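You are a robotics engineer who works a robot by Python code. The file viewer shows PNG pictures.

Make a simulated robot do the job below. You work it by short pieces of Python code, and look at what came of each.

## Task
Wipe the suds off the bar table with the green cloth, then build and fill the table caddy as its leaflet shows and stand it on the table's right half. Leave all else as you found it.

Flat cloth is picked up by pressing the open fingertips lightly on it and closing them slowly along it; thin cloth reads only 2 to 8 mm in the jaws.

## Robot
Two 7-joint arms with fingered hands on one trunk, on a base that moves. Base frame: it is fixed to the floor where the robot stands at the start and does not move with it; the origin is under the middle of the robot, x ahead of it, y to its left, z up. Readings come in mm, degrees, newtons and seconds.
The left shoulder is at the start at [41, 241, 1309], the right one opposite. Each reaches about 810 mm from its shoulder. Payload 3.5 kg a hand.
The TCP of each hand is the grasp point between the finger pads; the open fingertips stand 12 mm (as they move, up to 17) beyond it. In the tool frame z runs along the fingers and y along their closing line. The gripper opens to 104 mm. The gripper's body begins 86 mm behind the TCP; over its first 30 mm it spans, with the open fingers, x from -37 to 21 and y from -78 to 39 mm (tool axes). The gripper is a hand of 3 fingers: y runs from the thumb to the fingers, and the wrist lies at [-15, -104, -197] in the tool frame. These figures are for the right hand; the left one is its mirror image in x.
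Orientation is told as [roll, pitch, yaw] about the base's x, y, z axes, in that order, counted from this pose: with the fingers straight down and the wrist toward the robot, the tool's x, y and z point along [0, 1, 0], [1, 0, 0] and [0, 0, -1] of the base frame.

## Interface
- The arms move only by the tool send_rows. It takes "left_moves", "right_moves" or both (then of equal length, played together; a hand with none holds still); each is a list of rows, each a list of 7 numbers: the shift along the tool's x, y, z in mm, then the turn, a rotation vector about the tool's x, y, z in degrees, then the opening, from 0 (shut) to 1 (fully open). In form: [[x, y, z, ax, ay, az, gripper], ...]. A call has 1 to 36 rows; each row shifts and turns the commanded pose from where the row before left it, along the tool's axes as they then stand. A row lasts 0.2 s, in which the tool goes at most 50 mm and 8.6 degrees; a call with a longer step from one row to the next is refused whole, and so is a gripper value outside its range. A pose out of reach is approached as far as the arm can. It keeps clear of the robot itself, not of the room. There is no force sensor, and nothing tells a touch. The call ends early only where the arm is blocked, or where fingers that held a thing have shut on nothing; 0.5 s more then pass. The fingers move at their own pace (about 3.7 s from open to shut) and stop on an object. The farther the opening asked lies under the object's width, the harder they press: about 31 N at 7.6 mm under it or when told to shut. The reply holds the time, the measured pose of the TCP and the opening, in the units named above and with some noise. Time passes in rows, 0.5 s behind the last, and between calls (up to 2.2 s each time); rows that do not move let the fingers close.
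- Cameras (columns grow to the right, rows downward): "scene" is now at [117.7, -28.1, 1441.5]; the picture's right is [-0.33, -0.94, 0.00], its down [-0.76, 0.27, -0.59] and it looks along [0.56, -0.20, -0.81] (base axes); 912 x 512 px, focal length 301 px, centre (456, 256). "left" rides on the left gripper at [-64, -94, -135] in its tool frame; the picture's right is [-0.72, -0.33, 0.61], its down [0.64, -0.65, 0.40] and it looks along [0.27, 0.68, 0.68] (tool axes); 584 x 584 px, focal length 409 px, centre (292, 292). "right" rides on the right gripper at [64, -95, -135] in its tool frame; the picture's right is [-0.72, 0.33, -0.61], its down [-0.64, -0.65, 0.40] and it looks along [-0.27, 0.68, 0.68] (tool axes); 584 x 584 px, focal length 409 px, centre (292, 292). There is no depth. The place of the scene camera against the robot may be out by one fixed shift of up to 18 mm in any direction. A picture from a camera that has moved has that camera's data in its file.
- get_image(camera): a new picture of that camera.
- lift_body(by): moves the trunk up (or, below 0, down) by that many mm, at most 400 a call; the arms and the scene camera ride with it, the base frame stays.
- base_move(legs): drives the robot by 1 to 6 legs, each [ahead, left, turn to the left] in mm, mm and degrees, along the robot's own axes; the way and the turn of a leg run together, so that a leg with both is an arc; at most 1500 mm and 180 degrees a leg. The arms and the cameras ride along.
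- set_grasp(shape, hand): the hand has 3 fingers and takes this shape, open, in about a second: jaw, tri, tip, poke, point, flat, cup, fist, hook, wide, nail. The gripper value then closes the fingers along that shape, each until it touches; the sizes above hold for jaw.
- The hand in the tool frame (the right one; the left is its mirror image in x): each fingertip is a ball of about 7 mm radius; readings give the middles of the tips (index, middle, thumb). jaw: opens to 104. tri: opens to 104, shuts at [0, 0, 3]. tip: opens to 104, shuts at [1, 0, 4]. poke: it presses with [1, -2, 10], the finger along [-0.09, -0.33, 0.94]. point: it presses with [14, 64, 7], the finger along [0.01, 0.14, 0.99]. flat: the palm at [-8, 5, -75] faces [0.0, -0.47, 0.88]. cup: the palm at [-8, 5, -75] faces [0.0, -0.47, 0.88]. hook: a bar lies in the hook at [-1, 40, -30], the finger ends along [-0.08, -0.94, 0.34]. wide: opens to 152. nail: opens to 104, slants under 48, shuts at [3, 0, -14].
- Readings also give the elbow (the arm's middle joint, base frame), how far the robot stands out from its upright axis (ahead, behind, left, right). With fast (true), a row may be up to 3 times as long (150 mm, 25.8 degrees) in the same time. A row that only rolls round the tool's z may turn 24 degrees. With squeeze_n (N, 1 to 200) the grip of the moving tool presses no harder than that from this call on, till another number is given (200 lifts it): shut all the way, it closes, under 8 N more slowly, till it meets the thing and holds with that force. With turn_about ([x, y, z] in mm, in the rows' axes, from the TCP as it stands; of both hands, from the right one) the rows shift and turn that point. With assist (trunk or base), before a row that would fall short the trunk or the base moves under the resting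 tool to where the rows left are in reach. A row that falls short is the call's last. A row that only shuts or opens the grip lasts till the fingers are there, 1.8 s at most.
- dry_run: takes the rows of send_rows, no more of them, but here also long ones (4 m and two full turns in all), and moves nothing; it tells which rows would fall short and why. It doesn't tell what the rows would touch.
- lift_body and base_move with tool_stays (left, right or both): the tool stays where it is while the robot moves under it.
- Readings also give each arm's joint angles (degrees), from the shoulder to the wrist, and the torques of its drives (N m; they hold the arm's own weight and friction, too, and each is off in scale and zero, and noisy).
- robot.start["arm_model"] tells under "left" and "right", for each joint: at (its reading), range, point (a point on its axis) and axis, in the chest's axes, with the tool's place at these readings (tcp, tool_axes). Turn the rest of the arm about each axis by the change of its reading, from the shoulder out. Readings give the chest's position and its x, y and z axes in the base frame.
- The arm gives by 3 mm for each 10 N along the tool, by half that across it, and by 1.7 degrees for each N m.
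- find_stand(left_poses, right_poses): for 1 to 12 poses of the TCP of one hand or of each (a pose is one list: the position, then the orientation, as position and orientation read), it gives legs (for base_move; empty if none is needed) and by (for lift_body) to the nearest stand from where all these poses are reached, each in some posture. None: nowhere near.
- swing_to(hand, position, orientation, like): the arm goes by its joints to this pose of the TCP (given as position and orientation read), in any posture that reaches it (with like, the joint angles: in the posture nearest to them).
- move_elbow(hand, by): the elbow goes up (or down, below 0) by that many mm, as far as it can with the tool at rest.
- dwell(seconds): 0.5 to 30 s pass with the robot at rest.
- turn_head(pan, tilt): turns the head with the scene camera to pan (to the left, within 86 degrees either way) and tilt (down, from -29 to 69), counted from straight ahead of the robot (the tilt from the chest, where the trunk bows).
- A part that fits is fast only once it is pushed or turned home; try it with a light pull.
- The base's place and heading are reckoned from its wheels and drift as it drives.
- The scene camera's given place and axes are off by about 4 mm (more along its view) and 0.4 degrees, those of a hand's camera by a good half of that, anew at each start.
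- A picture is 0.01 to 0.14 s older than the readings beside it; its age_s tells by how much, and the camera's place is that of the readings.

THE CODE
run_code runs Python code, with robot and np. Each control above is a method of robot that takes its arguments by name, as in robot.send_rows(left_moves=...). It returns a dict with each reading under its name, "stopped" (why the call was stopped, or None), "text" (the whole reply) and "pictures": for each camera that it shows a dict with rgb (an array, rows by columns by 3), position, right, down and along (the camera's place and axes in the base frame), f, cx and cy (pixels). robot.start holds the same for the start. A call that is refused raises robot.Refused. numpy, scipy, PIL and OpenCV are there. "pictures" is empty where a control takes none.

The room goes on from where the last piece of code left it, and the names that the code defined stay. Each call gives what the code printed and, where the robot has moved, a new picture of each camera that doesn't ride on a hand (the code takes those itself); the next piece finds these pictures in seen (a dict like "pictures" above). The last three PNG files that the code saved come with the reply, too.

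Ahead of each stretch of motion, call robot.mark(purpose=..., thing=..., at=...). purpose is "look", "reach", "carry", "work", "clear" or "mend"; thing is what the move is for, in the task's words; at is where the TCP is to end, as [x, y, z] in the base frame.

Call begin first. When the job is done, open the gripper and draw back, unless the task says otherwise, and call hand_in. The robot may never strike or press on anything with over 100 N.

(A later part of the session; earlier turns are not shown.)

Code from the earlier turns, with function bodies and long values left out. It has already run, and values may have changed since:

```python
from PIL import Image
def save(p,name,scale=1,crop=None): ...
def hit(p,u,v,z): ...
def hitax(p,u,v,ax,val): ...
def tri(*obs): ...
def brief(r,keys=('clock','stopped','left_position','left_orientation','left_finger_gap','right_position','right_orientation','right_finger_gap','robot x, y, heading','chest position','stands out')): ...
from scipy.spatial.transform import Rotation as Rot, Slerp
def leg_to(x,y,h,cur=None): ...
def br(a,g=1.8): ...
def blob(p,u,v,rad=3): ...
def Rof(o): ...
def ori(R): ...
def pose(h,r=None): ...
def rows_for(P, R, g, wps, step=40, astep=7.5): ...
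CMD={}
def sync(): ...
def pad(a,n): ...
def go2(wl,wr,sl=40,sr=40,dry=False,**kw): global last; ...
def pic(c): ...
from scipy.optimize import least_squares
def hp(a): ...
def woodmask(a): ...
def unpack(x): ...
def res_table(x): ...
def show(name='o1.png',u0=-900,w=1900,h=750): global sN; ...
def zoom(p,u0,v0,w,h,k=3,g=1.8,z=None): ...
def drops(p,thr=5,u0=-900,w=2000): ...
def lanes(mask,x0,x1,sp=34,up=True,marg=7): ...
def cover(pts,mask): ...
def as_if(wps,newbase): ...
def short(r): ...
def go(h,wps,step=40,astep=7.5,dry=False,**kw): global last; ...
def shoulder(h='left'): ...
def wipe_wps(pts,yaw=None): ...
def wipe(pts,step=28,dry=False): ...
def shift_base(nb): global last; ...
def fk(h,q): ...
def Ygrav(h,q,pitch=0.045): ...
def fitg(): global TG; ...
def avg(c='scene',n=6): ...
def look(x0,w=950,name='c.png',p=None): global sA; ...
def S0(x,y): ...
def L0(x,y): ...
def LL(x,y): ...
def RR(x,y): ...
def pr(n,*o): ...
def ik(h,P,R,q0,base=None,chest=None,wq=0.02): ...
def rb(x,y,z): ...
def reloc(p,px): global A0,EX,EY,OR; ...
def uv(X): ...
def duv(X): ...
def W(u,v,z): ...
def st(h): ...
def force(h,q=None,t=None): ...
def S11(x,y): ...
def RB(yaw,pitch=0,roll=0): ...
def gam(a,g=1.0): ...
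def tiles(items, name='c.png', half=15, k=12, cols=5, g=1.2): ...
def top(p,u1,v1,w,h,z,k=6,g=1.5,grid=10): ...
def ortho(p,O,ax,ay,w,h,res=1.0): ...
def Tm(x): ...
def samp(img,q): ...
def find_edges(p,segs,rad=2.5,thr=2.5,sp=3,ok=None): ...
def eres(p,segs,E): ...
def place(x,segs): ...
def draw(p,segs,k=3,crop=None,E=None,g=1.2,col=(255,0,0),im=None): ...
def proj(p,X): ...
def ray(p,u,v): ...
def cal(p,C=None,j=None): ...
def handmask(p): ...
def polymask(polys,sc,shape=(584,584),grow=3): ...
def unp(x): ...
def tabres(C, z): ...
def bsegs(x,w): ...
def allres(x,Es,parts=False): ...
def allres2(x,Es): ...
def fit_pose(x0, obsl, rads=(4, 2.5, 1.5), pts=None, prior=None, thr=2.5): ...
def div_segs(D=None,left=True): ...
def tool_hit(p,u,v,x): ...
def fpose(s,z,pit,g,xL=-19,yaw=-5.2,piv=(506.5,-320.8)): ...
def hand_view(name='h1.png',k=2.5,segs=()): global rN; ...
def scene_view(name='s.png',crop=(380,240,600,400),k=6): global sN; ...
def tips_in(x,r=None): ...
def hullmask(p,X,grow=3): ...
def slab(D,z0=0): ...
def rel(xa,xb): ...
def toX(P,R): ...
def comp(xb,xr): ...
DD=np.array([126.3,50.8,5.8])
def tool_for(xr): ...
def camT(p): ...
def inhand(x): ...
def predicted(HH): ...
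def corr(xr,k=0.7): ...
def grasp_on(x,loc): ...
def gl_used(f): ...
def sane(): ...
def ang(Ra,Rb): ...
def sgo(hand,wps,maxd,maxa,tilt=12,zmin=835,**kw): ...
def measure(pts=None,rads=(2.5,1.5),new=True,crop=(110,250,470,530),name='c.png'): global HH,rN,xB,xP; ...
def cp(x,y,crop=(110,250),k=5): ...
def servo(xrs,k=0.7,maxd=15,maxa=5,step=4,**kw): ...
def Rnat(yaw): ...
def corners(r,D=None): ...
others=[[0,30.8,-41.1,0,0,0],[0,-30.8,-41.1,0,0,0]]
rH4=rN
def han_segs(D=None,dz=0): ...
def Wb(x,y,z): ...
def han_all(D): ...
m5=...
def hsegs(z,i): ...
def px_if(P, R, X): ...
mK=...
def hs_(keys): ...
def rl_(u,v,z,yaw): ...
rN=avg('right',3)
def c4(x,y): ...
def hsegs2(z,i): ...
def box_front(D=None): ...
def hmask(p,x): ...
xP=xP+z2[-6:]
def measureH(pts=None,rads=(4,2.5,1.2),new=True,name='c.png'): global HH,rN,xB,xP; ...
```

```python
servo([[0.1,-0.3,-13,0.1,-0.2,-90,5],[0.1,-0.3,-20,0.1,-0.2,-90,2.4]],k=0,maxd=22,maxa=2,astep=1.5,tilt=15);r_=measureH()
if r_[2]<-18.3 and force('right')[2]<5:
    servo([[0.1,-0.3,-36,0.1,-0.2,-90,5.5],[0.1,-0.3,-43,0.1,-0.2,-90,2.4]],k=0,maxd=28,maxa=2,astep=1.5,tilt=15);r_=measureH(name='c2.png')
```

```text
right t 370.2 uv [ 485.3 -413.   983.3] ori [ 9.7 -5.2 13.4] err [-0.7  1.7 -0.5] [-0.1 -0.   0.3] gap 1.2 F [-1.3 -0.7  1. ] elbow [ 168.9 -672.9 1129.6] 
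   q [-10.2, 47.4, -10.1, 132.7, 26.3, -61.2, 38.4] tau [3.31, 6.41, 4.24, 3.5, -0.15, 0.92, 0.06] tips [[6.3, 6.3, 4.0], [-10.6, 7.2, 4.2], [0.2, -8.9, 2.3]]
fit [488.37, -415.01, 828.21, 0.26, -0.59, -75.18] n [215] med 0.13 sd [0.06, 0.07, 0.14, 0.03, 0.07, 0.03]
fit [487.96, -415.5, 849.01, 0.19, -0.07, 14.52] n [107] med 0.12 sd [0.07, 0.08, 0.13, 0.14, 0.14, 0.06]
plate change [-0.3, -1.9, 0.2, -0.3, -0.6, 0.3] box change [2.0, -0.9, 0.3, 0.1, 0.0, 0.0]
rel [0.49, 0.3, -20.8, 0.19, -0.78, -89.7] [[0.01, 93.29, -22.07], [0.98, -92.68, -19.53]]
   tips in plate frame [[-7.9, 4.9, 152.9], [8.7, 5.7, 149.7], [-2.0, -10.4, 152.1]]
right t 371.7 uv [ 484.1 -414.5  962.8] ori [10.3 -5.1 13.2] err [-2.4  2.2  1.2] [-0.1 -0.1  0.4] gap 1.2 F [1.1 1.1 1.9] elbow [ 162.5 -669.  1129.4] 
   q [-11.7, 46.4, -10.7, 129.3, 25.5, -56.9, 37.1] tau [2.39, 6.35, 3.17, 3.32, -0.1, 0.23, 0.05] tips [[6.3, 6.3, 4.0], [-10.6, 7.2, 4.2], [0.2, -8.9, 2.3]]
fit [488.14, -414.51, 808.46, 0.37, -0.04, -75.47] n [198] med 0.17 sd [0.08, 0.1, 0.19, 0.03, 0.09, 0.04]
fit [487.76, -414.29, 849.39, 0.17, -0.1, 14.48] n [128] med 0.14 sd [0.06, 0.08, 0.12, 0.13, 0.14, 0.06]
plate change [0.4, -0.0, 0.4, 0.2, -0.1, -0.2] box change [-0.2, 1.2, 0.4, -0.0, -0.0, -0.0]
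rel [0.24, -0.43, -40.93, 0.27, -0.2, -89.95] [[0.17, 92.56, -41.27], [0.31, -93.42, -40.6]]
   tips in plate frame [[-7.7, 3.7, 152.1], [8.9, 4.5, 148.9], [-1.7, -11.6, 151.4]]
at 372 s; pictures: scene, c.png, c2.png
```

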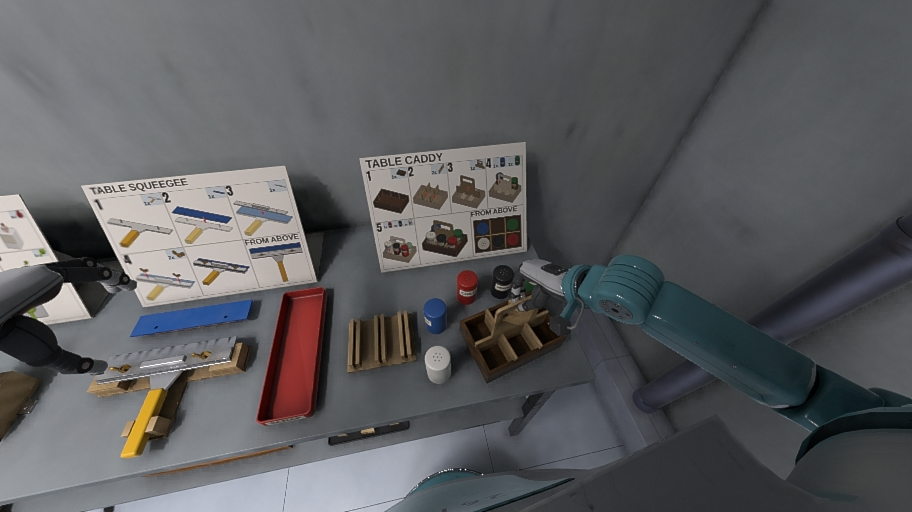

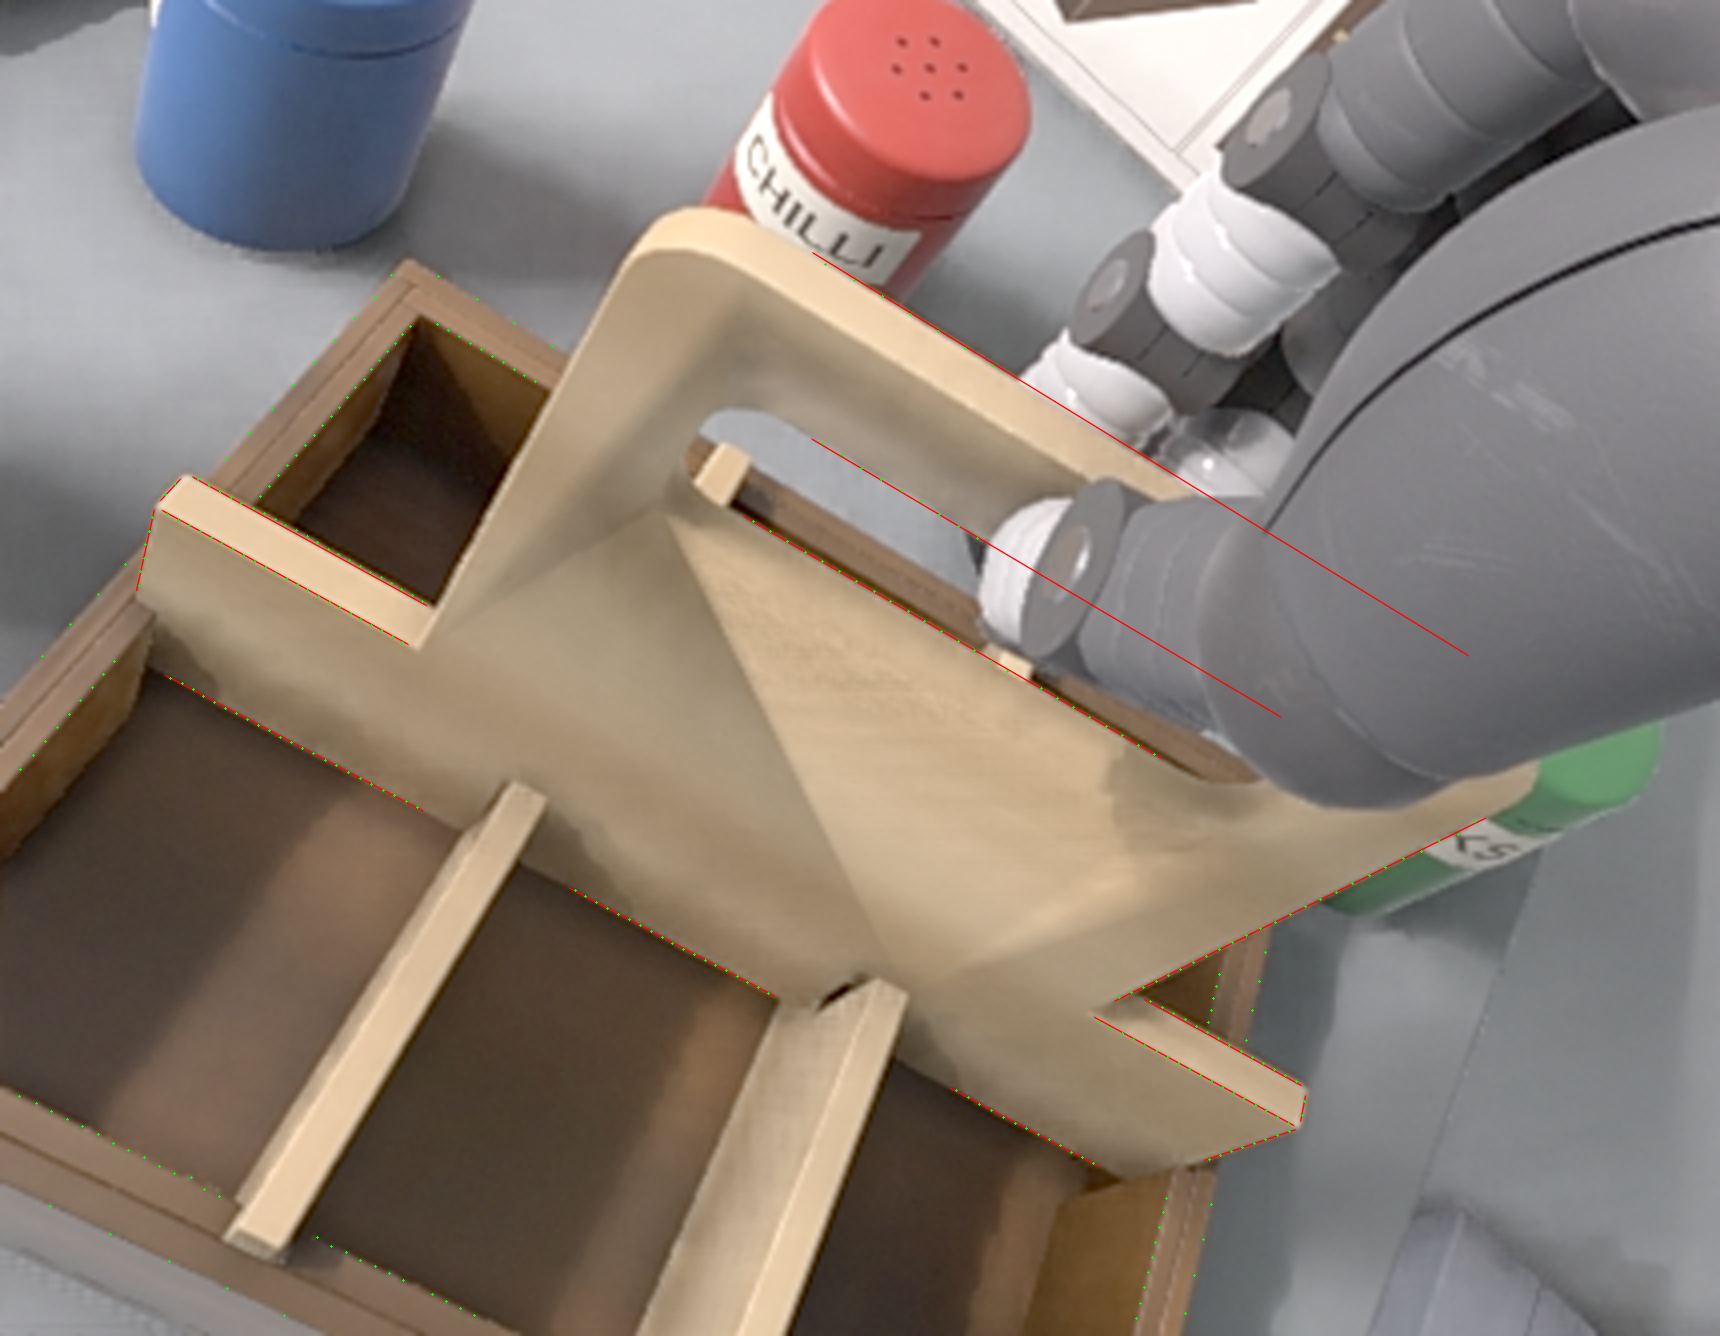

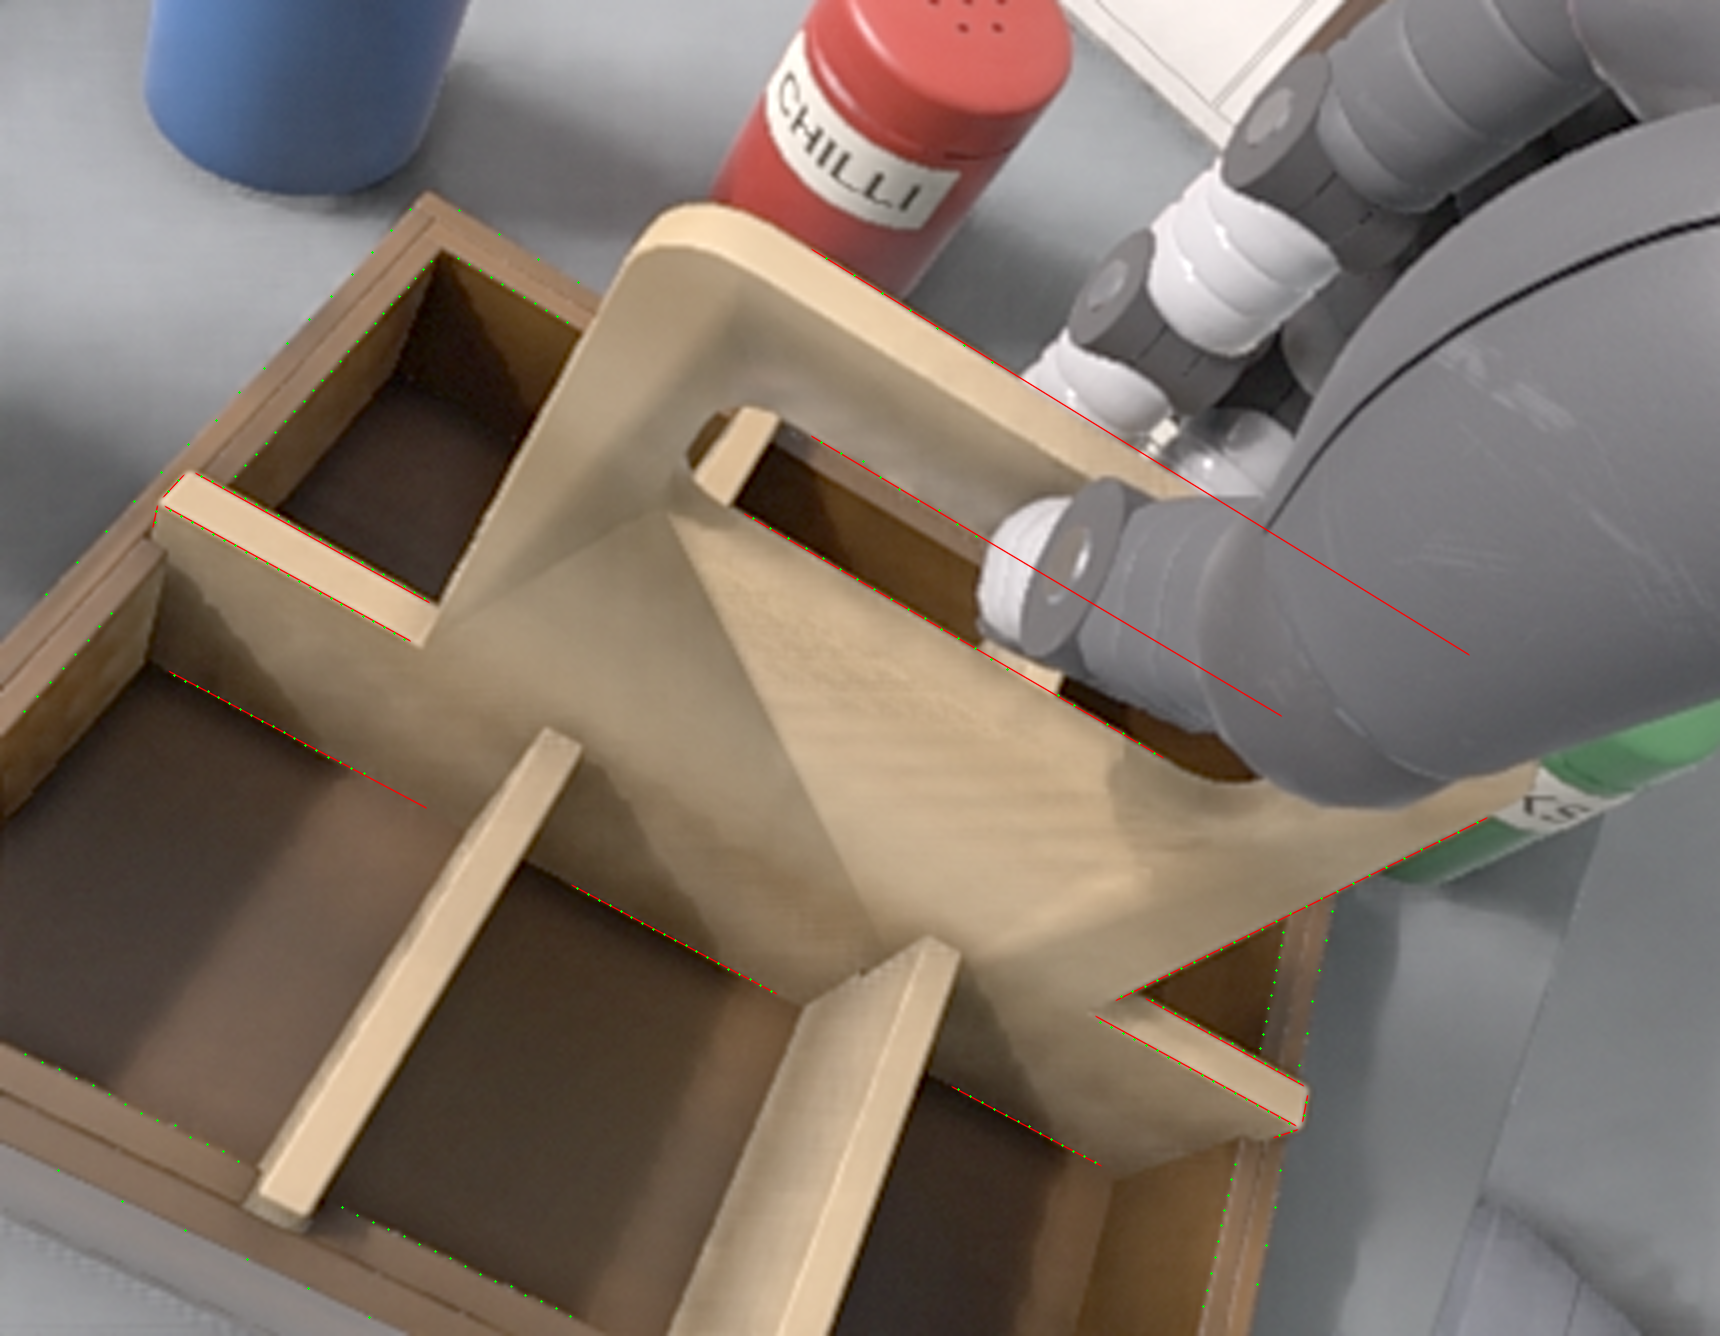

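```python
Ps,Rs=CMD['right']
sgo('right',[(Ps,Rs,0),(Ps,Rs,0),(Ps-[0,0,7.5],Rs,0,2.5)],14,3,tilt=15,squeeze_n=31);st('right');r1_=measureH(name='c0.png')
sgo('right',[(Ps+[0,0,6.5],Rs,0,3.5)],14,3,tilt=15,squeeze_n=16);st('right');r_=measureH()
```

```text
right t 372.9 uv [ 485.2 -414.5  961.7] ori [10.5 -5.5 13.3] err [-1.2  2.2  7.6] [ 0.2 -0.4  0.5] gap 0.9 F [ 0.8  1.4 13.2] elbow [ 163.3 -669.2 1130. ] 
   q [-12.1, 46.2, -10.8, 128.9, 25.1, -56.0, 36.9] tau [-0.87, 5.4, 0.56, -0.07, -0.01, -1.27, -0.14] tips [[6.3, 6.3, 4.0], [-10.4, 6.2, 2.4], [0.1, -8.1, 2.6]]
fit [485.99, -415.39, 806.99, 0.19, -0.13, -75.38] n [190] med 0.21 sd [0.07, 0.1, 0.18, 0.03, 0.08, 0.04]
fit [488.86, -414.57, 848.99, 0.11, -0.06, 14.49] n [98] med 0.11 sd [0.08, 0.08, 0.11, 0.13, 0.12, 0.06]
plate change [-0.6, -0.3, 1.0, -0.5, -0.1, -0.0] box change [1.1, -0.3, -0.4, -0.1, 0.0, 0.0]
rel [-3.04, -0.16, -42.0, 0.13, -0.24, -89.86] [[-3.26, 92.83, -42.39], [-2.82, -93.15, -41.61]]
   tips in plate frame [[-7.5, 6.7, 152.5], [9.2, 6.3, 151.0], [-1.5, -7.8, 151.4]]
right t 374.2 uv [ 484.5 -417.2  965.7] ori [10.3 -4.9 13.2] err [-2.  -0.5 -2.4] [-0.2  0.1  0.4] gap 0.8 F [-0.7 -0.2 -2.3] elbow [ 165.2 -673.7 1128.9] 
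   q [-11.9, 46.9, -10.2, 130.0, 26.1, -57.6, 37.4] tau [4.36, 6.45, 4.84, 4.53, -0.18, 1.18, 0.17] tips [[7.8, 7.0, 4.1], [-11.9, 7.1, 4.0], [0.1, -9.1, 1.4]]
fit [485.56, -419.14, 811.13, -0.1, -0.15, -74.5] n [201] med 0.19 sd [0.07, 0.09, 0.18, 0.03, 0.08, 0.04]
fit [488.29, -414.22, 852.59, -0.16, 0.11, 15.48] n [68] med 0.11 sd [0.08, 0.09, 0.16, 0.17, 0.17, 0.08]
plate change [0.0, -0.5, -1.4, 0.1, 0.0, 0.9] box change [-0.6, 0.3, 3.6, -0.3, 0.2, 1.0]
rel [-3.86, -3.89, -41.47, 0.0, 0.02, -89.98] [[-3.9, 89.1, -41.44], [-3.82, -96.89, -41.5]]
   tips in plate frame [[-9.9, 6.7, 152.6], [9.5, 6.3, 149.1], [-2.5, -9.8, 152.4]]
at 374 s; pictures: scene, c0.png, c.png
```

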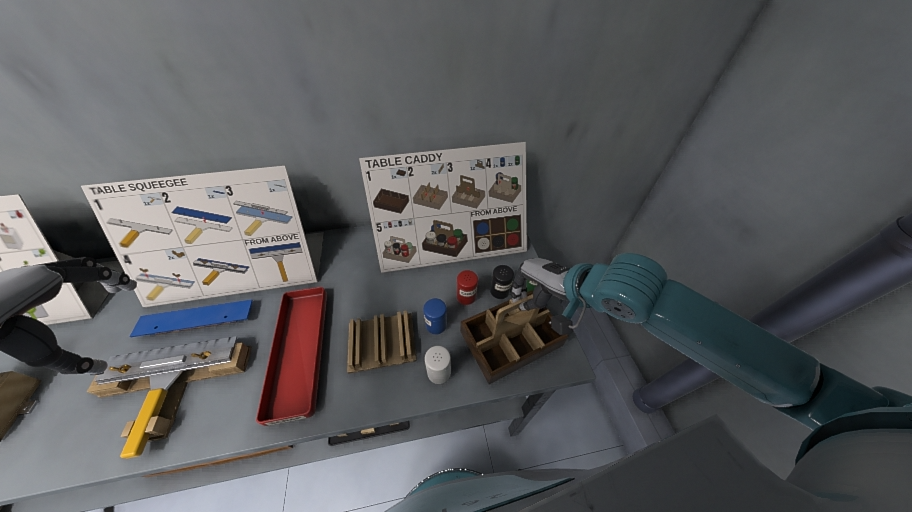

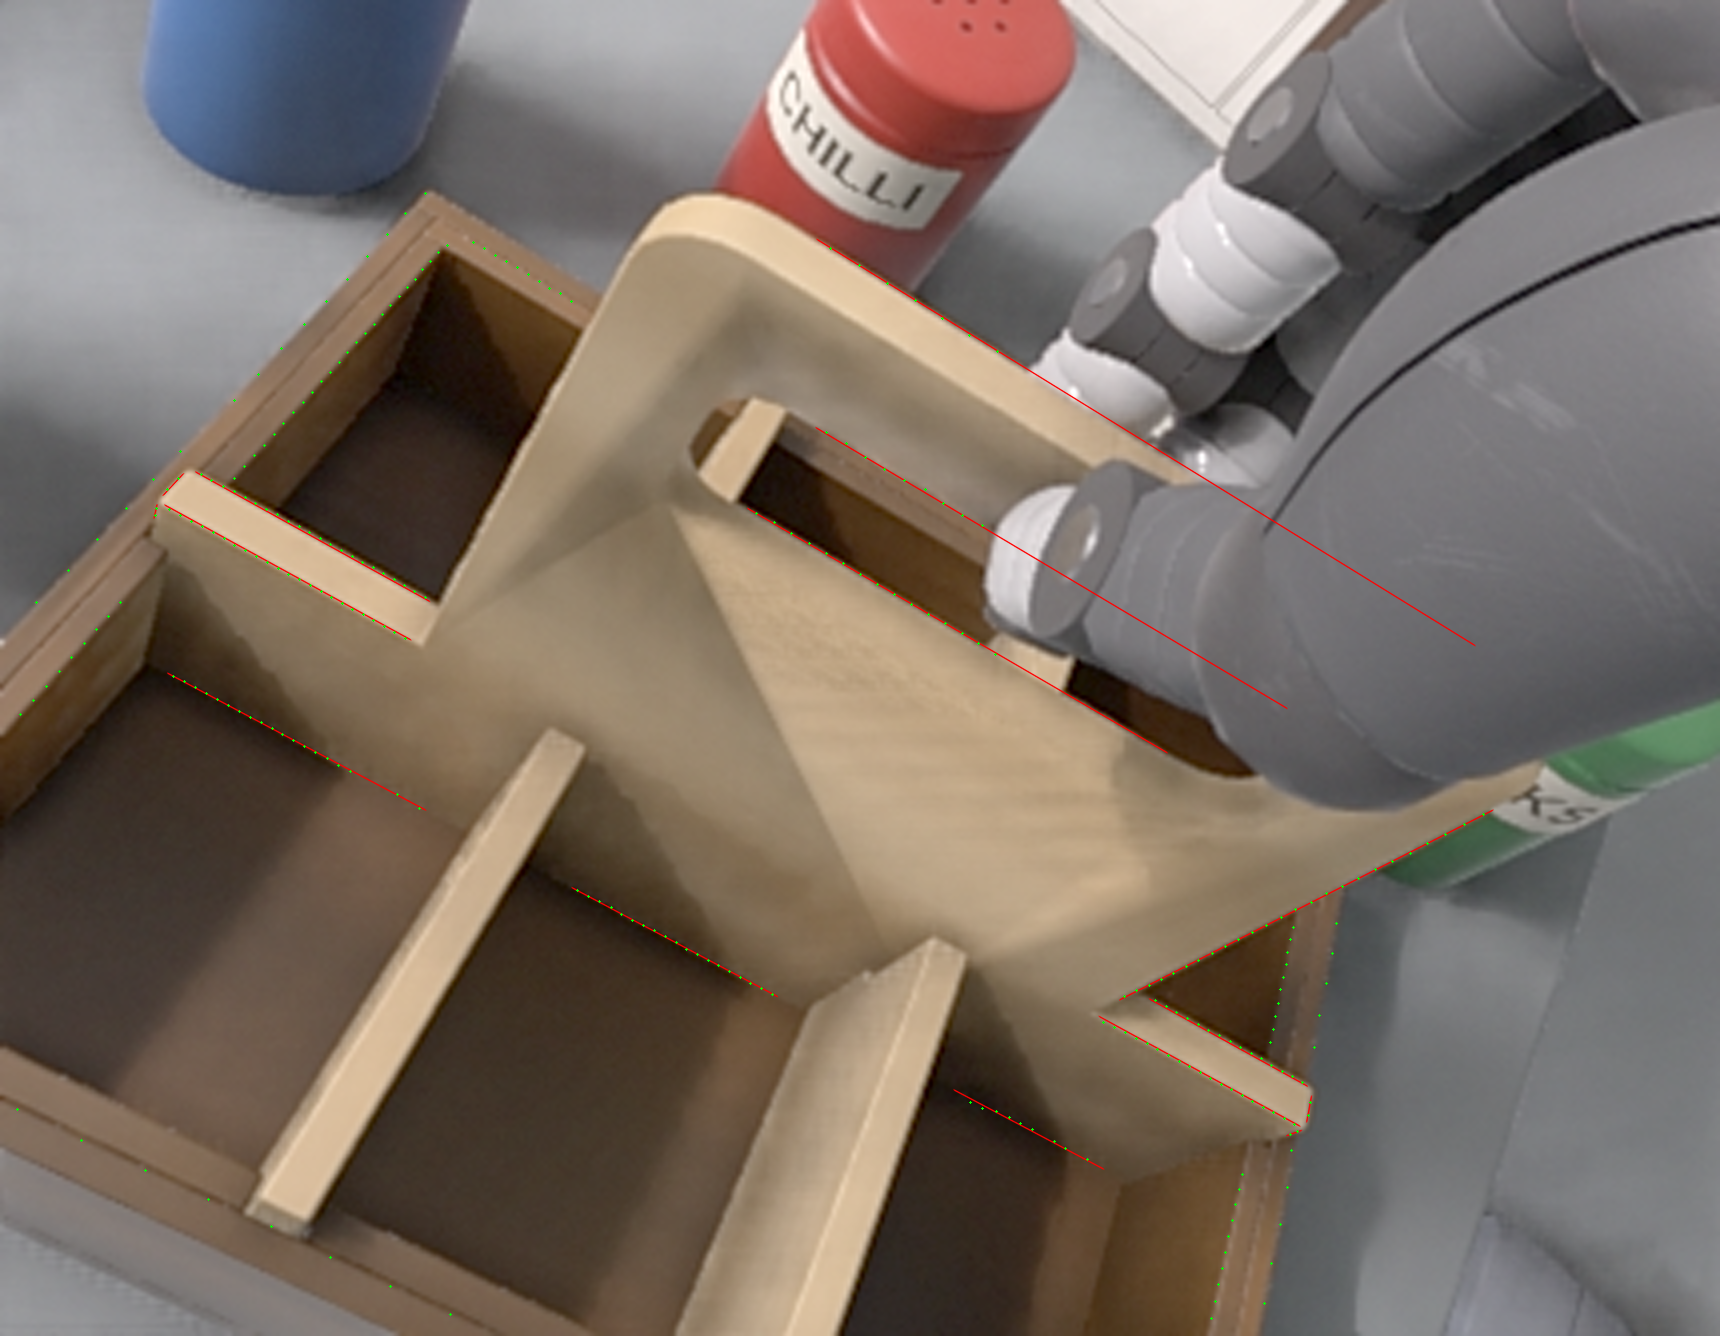

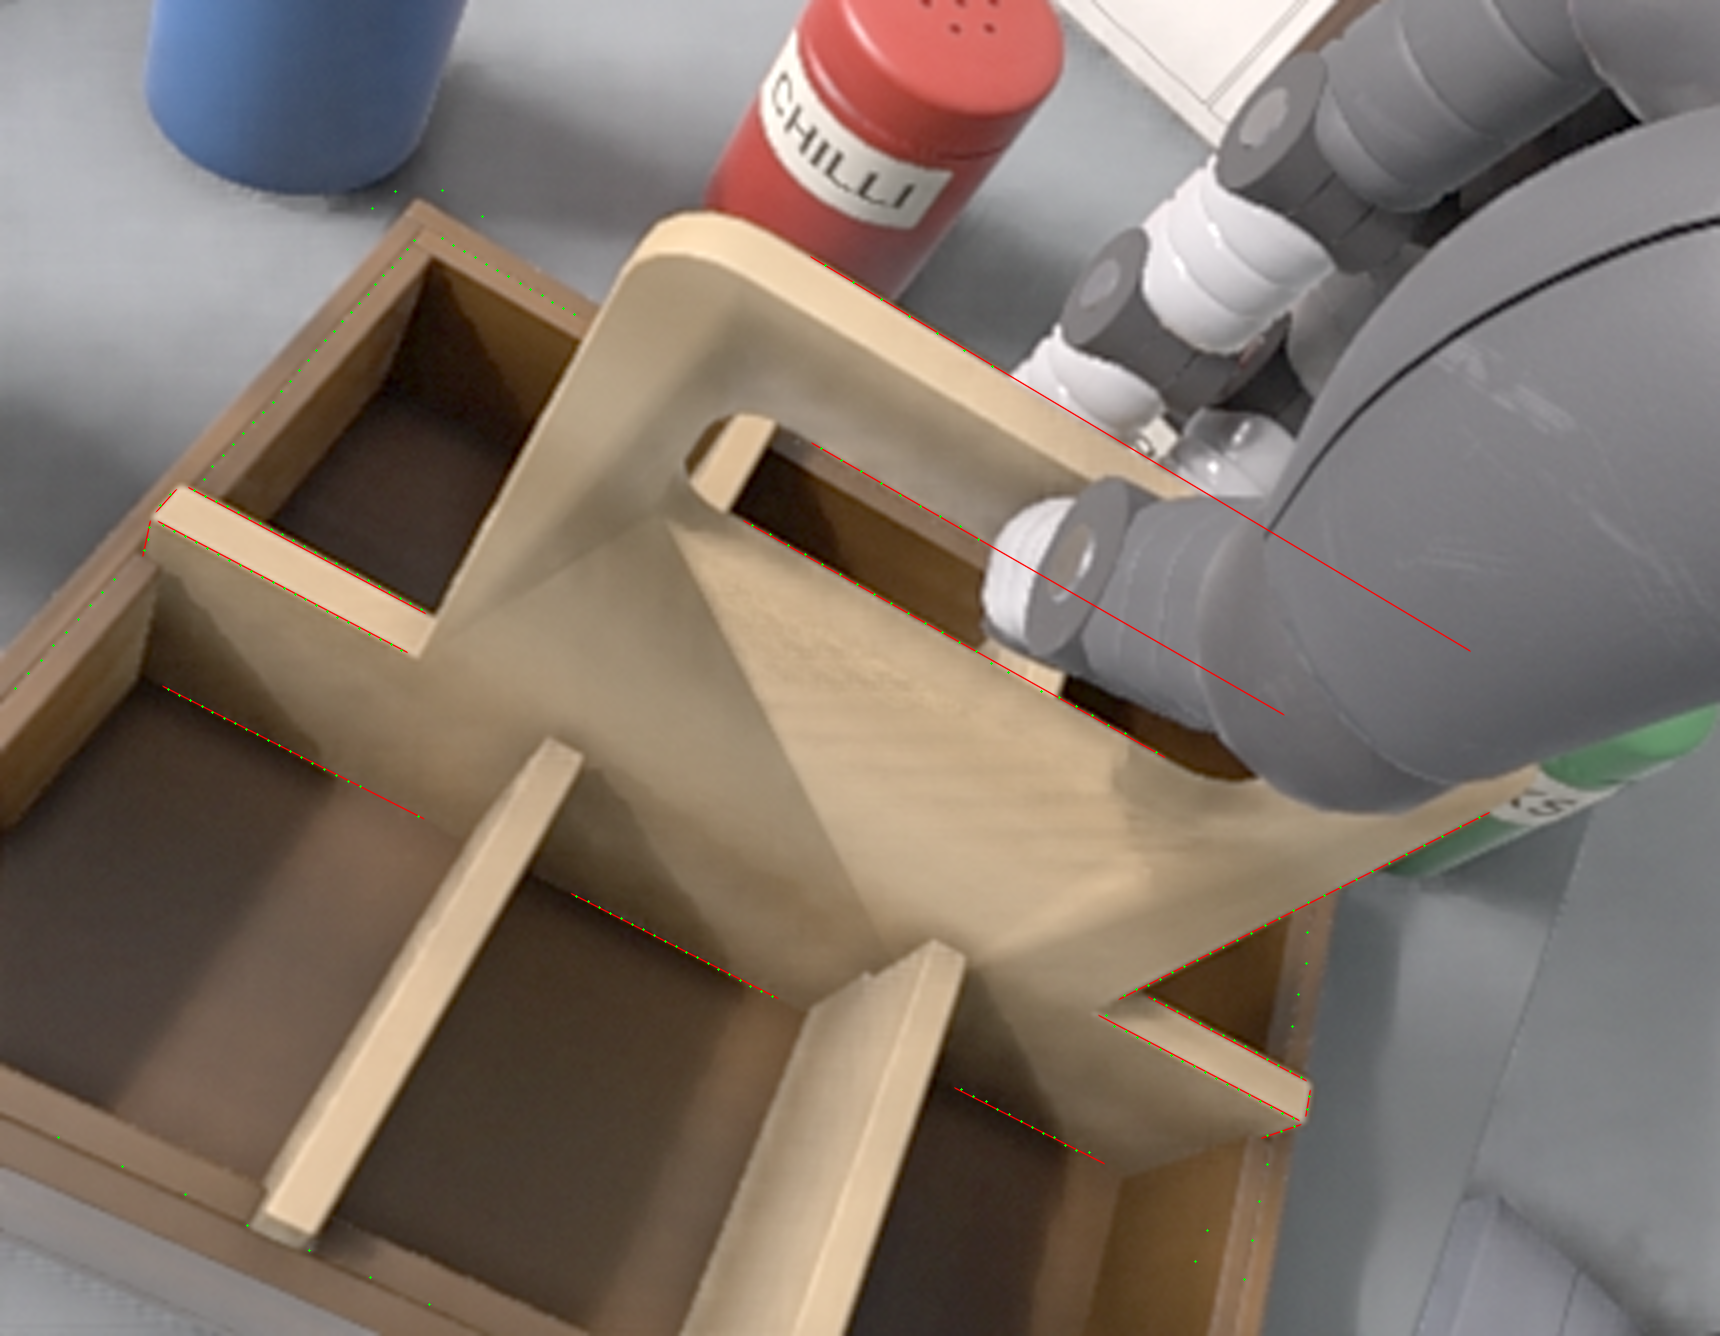

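```python
def jar_segs(c,x,r,hh,z0=4,z1=4,ring=True):
    # silhouette lines and visible rims of an upright-ish cylinder with pose x (bottom centre), seen from calibrated camera c
    Pj,Rj=Tm(x);C=Rj.T@(np.array(c['position'])-Pj);d=np.hypot(*C[:2]);a0=np.arctan2(C[1],C[0]);da=np.arccos(r/d)
    pt_=lambda a,z,rr=r:Pj+Rj@[rr*np.cos(a),rr*np.sin(a),z]
    S=[[pt_(a0+s*da,z0),pt_(a0+s*da,hh-z1)] for s in(1,-1)]
    if ring:
        A=a0+np.linspace(-da,da,13)*.9;S+=[[pt_(p,0.7,r-.7),pt_(q,0.7,r-.7)] for p,q in zip(A[:-1],A[1:])]
        A=a0+np.pi+np.linspace(-1,1,15)*(np.pi-da)*.9;S+=[[pt_(p,hh-.9,r-.9),pt_(q,hh-.9,r-.9)] for p,q in zip(A[:-1],A[1:])]
    return np.array(S)
JAR={'white':[437.5,-243,25,83],'blue':[549,-251,25,83],'red':[618,-339.2,25,83],'black':[620,-429.7,25,83],'green':[616,-517.6,25,83]}
sN=avg('scene',8)
def jsegs(c,names=None): return np.vstack([jar_segs(c,[*JAR[n][:2],800,0,0,0],*JAR[n][2:]) for n in names or JAR])
Image.fromarray(draw(cal(sN),jsegs(cal(sN)),10,(410,250,580,395))).save('s.png')
Image.fromarray(draw(cal(rN),jsegs(cal(rN),['blue','red','green']),3)).save('h1.png')
```

```text
at 375 s; pictures: s.png, h1.png
```

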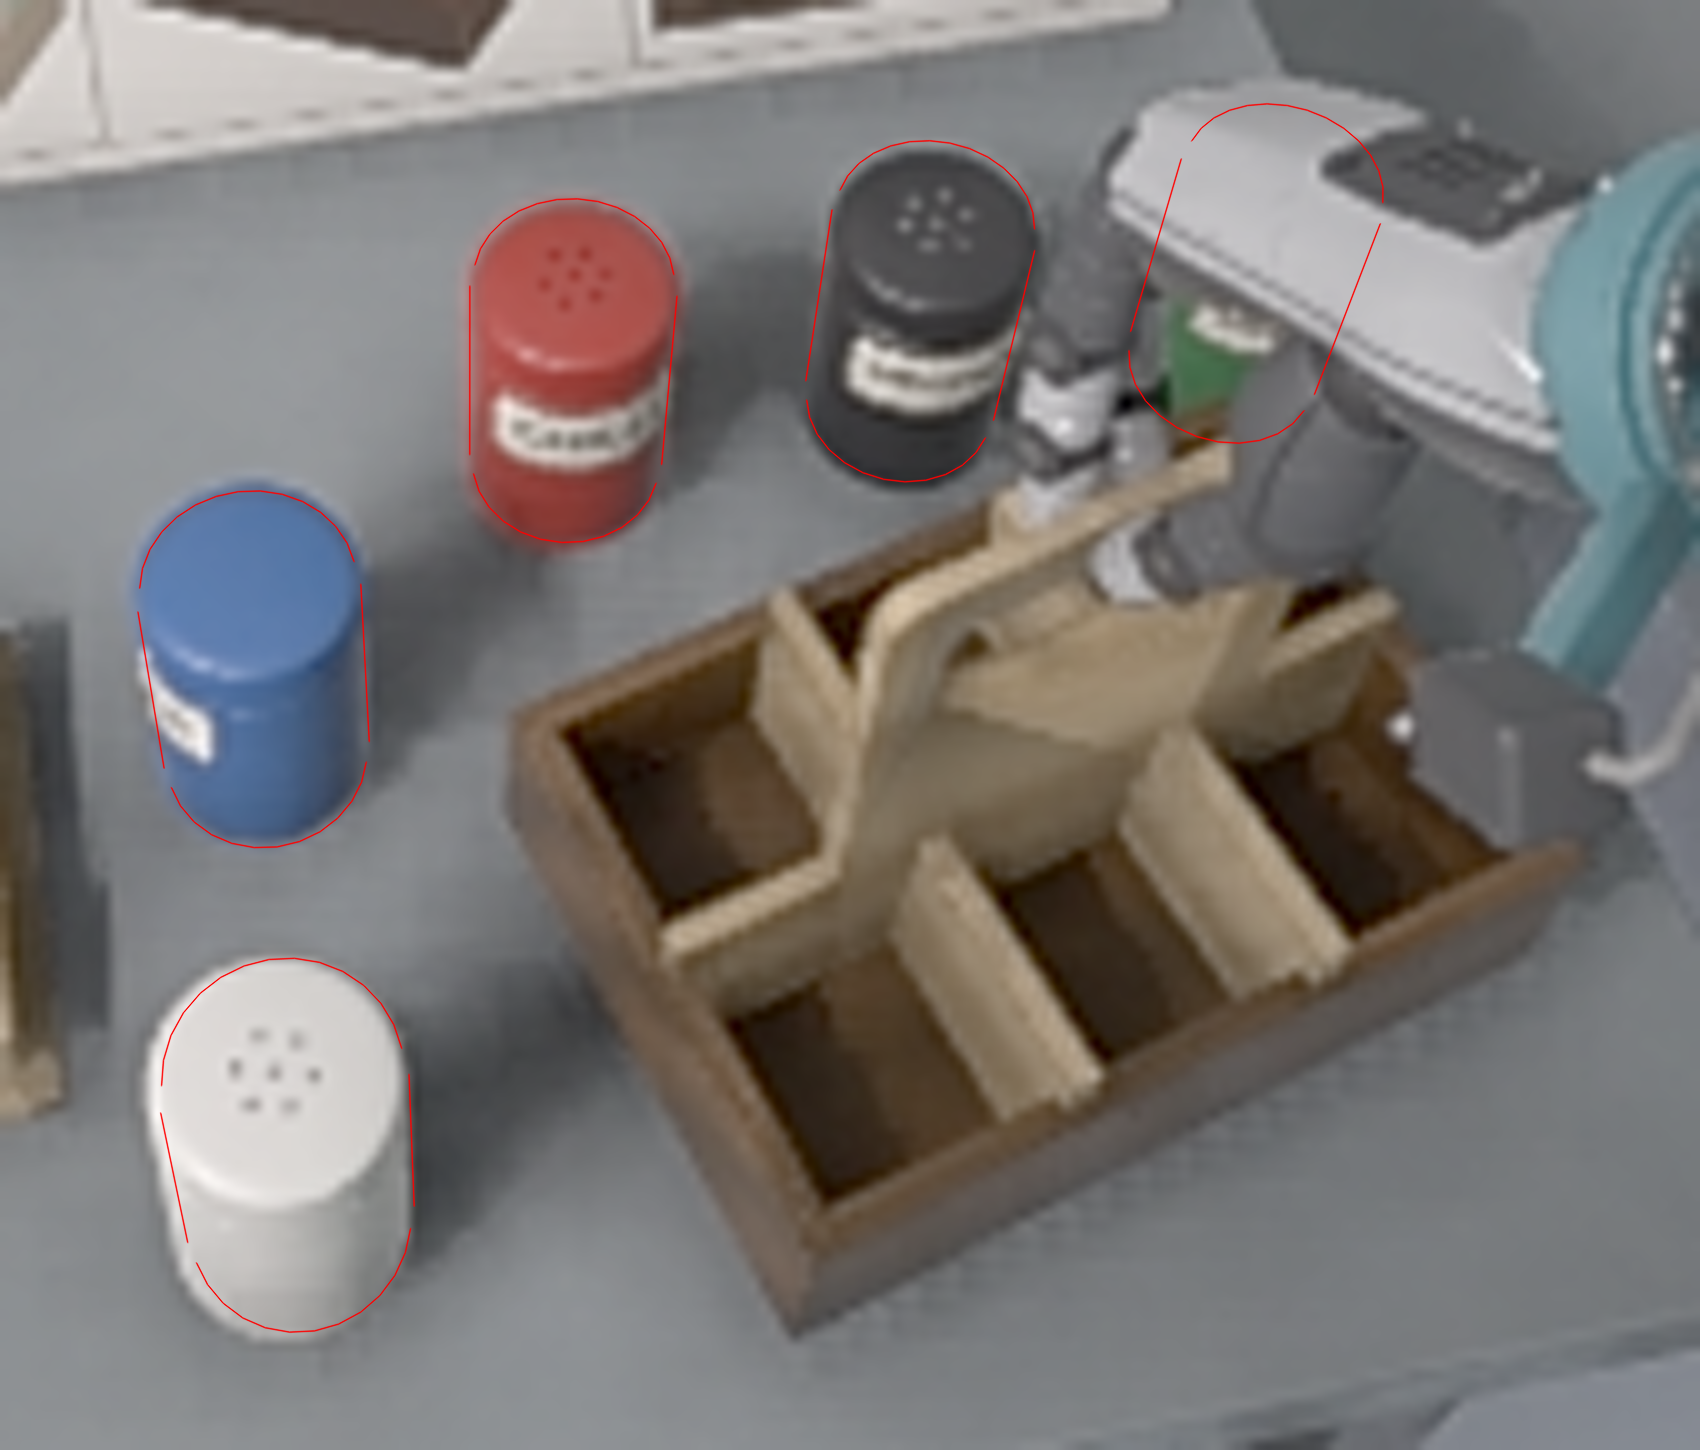

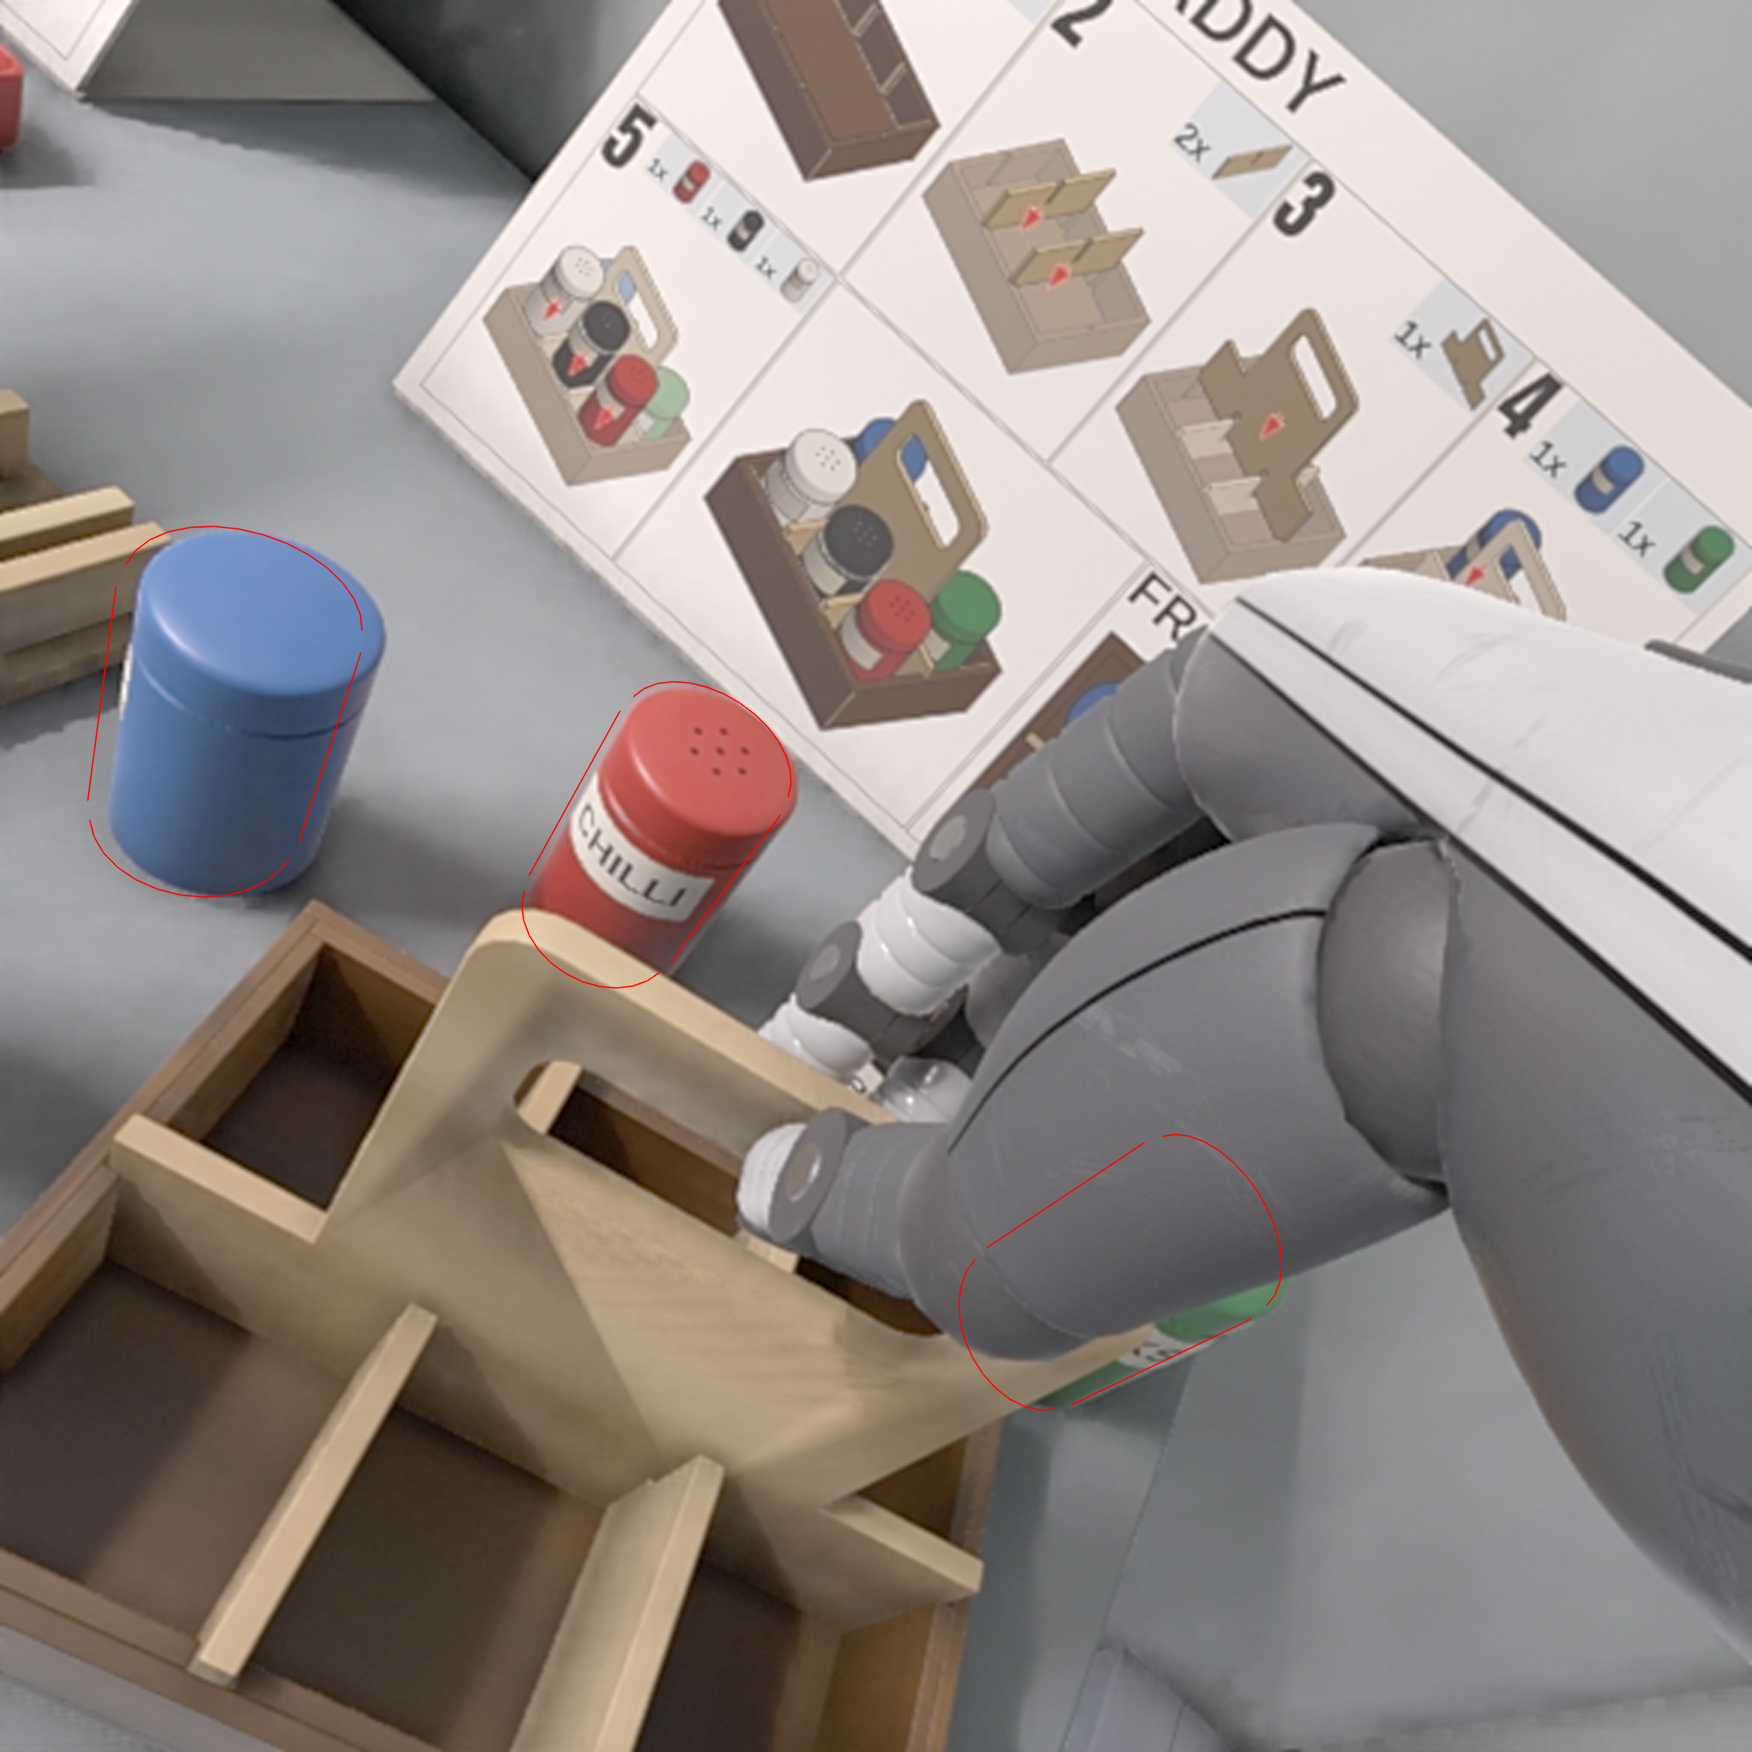

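```python
def fit_jar(p,j,m=None,rads=(5,3,2,1.3),pr_=(8,8,2,4),z=800):
    c=cal(p);y=np.array(j,float);f=lambda y:jar_segs(c,[y[0],y[1],z,0,0,0],y[2],y[3])
    for rad in rads:
        E=find_edges(c,f(y),rad,2.5,ok=m);s=least_squares(lambda y:np.r_[eres(c,f(y),E)/.4,(y-j)/np.array(pr_)],y,loss='soft_l1');y=s.x
    print('  jar',y.round(1).tolist(),len(E),round(float(np.median(abs(s.fun)))*.4,2));return y
for n_ in ('white','blue','red','black'): print(n_);fit_jar(sN,JAR[n_],rads=(2,1.3))
print('hand');yb_=fit_jar(rN,[553,-254,25,83]);yr_=fit_jar(rN,[618,-341,25,83],mK&hmask(rN,xP))
def label_ang(p,j,px):
    c=cal(p);O=np.array(c['position']);d=hit(c,*px,800)-O;o=(O-W(j[0],j[1],0))[:2];A=d[:2]@d[:2];B=o@d[:2];s=(-B-np.sqrt(max(0,B*B-A*(o@o-625))))/A
    X=O+s*d;q=duv(X-W(j[0],j[1],0));return round(float(np.degrees(np.arctan2(q[1],q[0]))%360)),round(float(X[2]))
print('red',label_ang(rN,yr_,(703/3,897/3)),label_ang(sN,JAR['red'],(459.5,291.5)))
print('blue',label_ang(sN,JAR['blue'],(431.3,324)),'black',label_ang(sN,JAR['black'],(494.8,286.3)))
print('white',label_ang(rH4,JAR['white'],(110+1255/5,180+70/5)))
```

```text
white
  jar [437.3, -240.9, 26.2, 81.7] 60 0.1
blue
  jar [550.9, -251.0, 25.6, 82.2] 62 0.09
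red
  jar [616.1, -339.0, 24.6, 84.4] 26 0.12
black
  jar [615.6, -428.3, 23.1, 83.0] 18 0.11
hand
  jar [553.2, -253.2, 25.6, 81.8] 96 0.2
  jar [618.6, -341.6, 25.0, 82.6] 67 0.17
red (239, 852) (121, 848)
blue (150, 854) black (121, 844)
white (316, 851)
at 375 s; pictures: none, as the robot has not moved
```

```python
JAR={'white':[439.5,-243,25.5,82.3],'blue':[553.2,-253.2,25.5,82.3],'red':[618.6,-341.6,25.5,82.3],'black':[620,-431.5,25.5,82.3],'green':[617,-519.5,25.5,82.3]}
def RJ(yaw,tilt): return RB(yaw)@Rot.from_euler('y',-tilt,degrees=True).as_matrix()
ZG=71.0
def jar_tcp(Xb,R): return np.array(Xb,float)+[0,0,ZG]+1.3*R[:,0]*[1,1,0]-3.5*R[:,2]*[1,1,0]+0.5*R[:,1]
robot.mark(purpose='clear',thing='handle plate',at=(Ps+[0,0,32]).tolist())
sgo('right',[(Ps+[0,0,1],Rs,0,3),(Ps+[0,0,1],Rs,0.25)],14,3,tilt=15)
rN=avg('right',3);xP,E_=fit_pose(np.r_[xP[:2],807.8,0,0,xP[5]],[(rN,hs_('nS fS nS2 fS2 fT top2 h0 h1 fC nC'.split()),m5&mK)],(4,2.5,1.2),prior=[4,4,1,.3,.3,2])
xB=np.r_[xP[:2],849.5,0,0,xP[5]+90]
def boxfit(p,m,rads=(2,1.5,1.2),jars=()):
    m=m&hmask(p,comp(xB,[0,0,-41.5,0,0,-90]))
    for o in others: m&=hullmask(p,place(comp(xB,o),slab(DD,41)))
    for x in jars: m&=hullmask(p,jar_segs(cal(p),x,25.5,82.3,0,0))
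    return fit_pose(xB,[(p,box_front(),m)],rads,prior=[2,2,.7,.15,.15,.7])
xb_,Eb=boxfit(rN,m5&mK);assert np.abs(xb_-xB).max()<2;xB=np.r_[xb_[:2],849.5,0,0,xb_[5]]
Rg=RJ(0,-10);Pg=jar_tcp(W(*JAR['blue'][:2],800),Rg)
robot.mark(purpose='reach',thing='blue jar',at=Pg.tolist())
sgo('right',[(Ps+[0,0,30],Rs,0.35,15),(W(505,-365,992),RJ(9,-10),0.45,28),(W(545,-275,950),RJ(2,-10),0.68,36),(Pg+[0,0,40],Rg,0.68,24)],200,16,tilt=15);st('right')
rN=avg('right',3);Image.fromarray(draw(cal(rN),list(jsegs(cal(rN),['blue','red','black','green']))+list(place(xB,box_front())),3)).save('h1.png')
```

```text
fit [485.83, -418.53, 807.39, 0.15, -0.21, -74.89] n [122] med 0.27 sd [0.1, 0.14, 0.23, 0.05, 0.15, 0.07]
fit [485.32, -418.61, 849.19, 0.1, 0.02, 15.1] n [123] med 0.11 sd [0.06, 0.07, 0.11, 0.11, 0.12, 0.06]
right t 379.0 uv [ 554.1 -252.5  908.3] ori [9.7 0.3 0.1] err [ 0.4 -0.  -2.7] [-0.3  0.3  0.1] gap 69.9 F [-0.9 -0.2  2.3] elbow [ 254.3 -495.3 1059.7] 
   q [16.3, 14.2, -35.0, 101.6, -1.3, -72.8, 51.0] tau [7.24, -0.45, 1.65, 4.54, -0.38, 0.52, 0.11] tips [[6.1, 42.0, 3.3], [-10.7, 42.1, 4.3], [0.5, -42.8, 2.9]]
at 379 s; pictures: scene, h1.png
```

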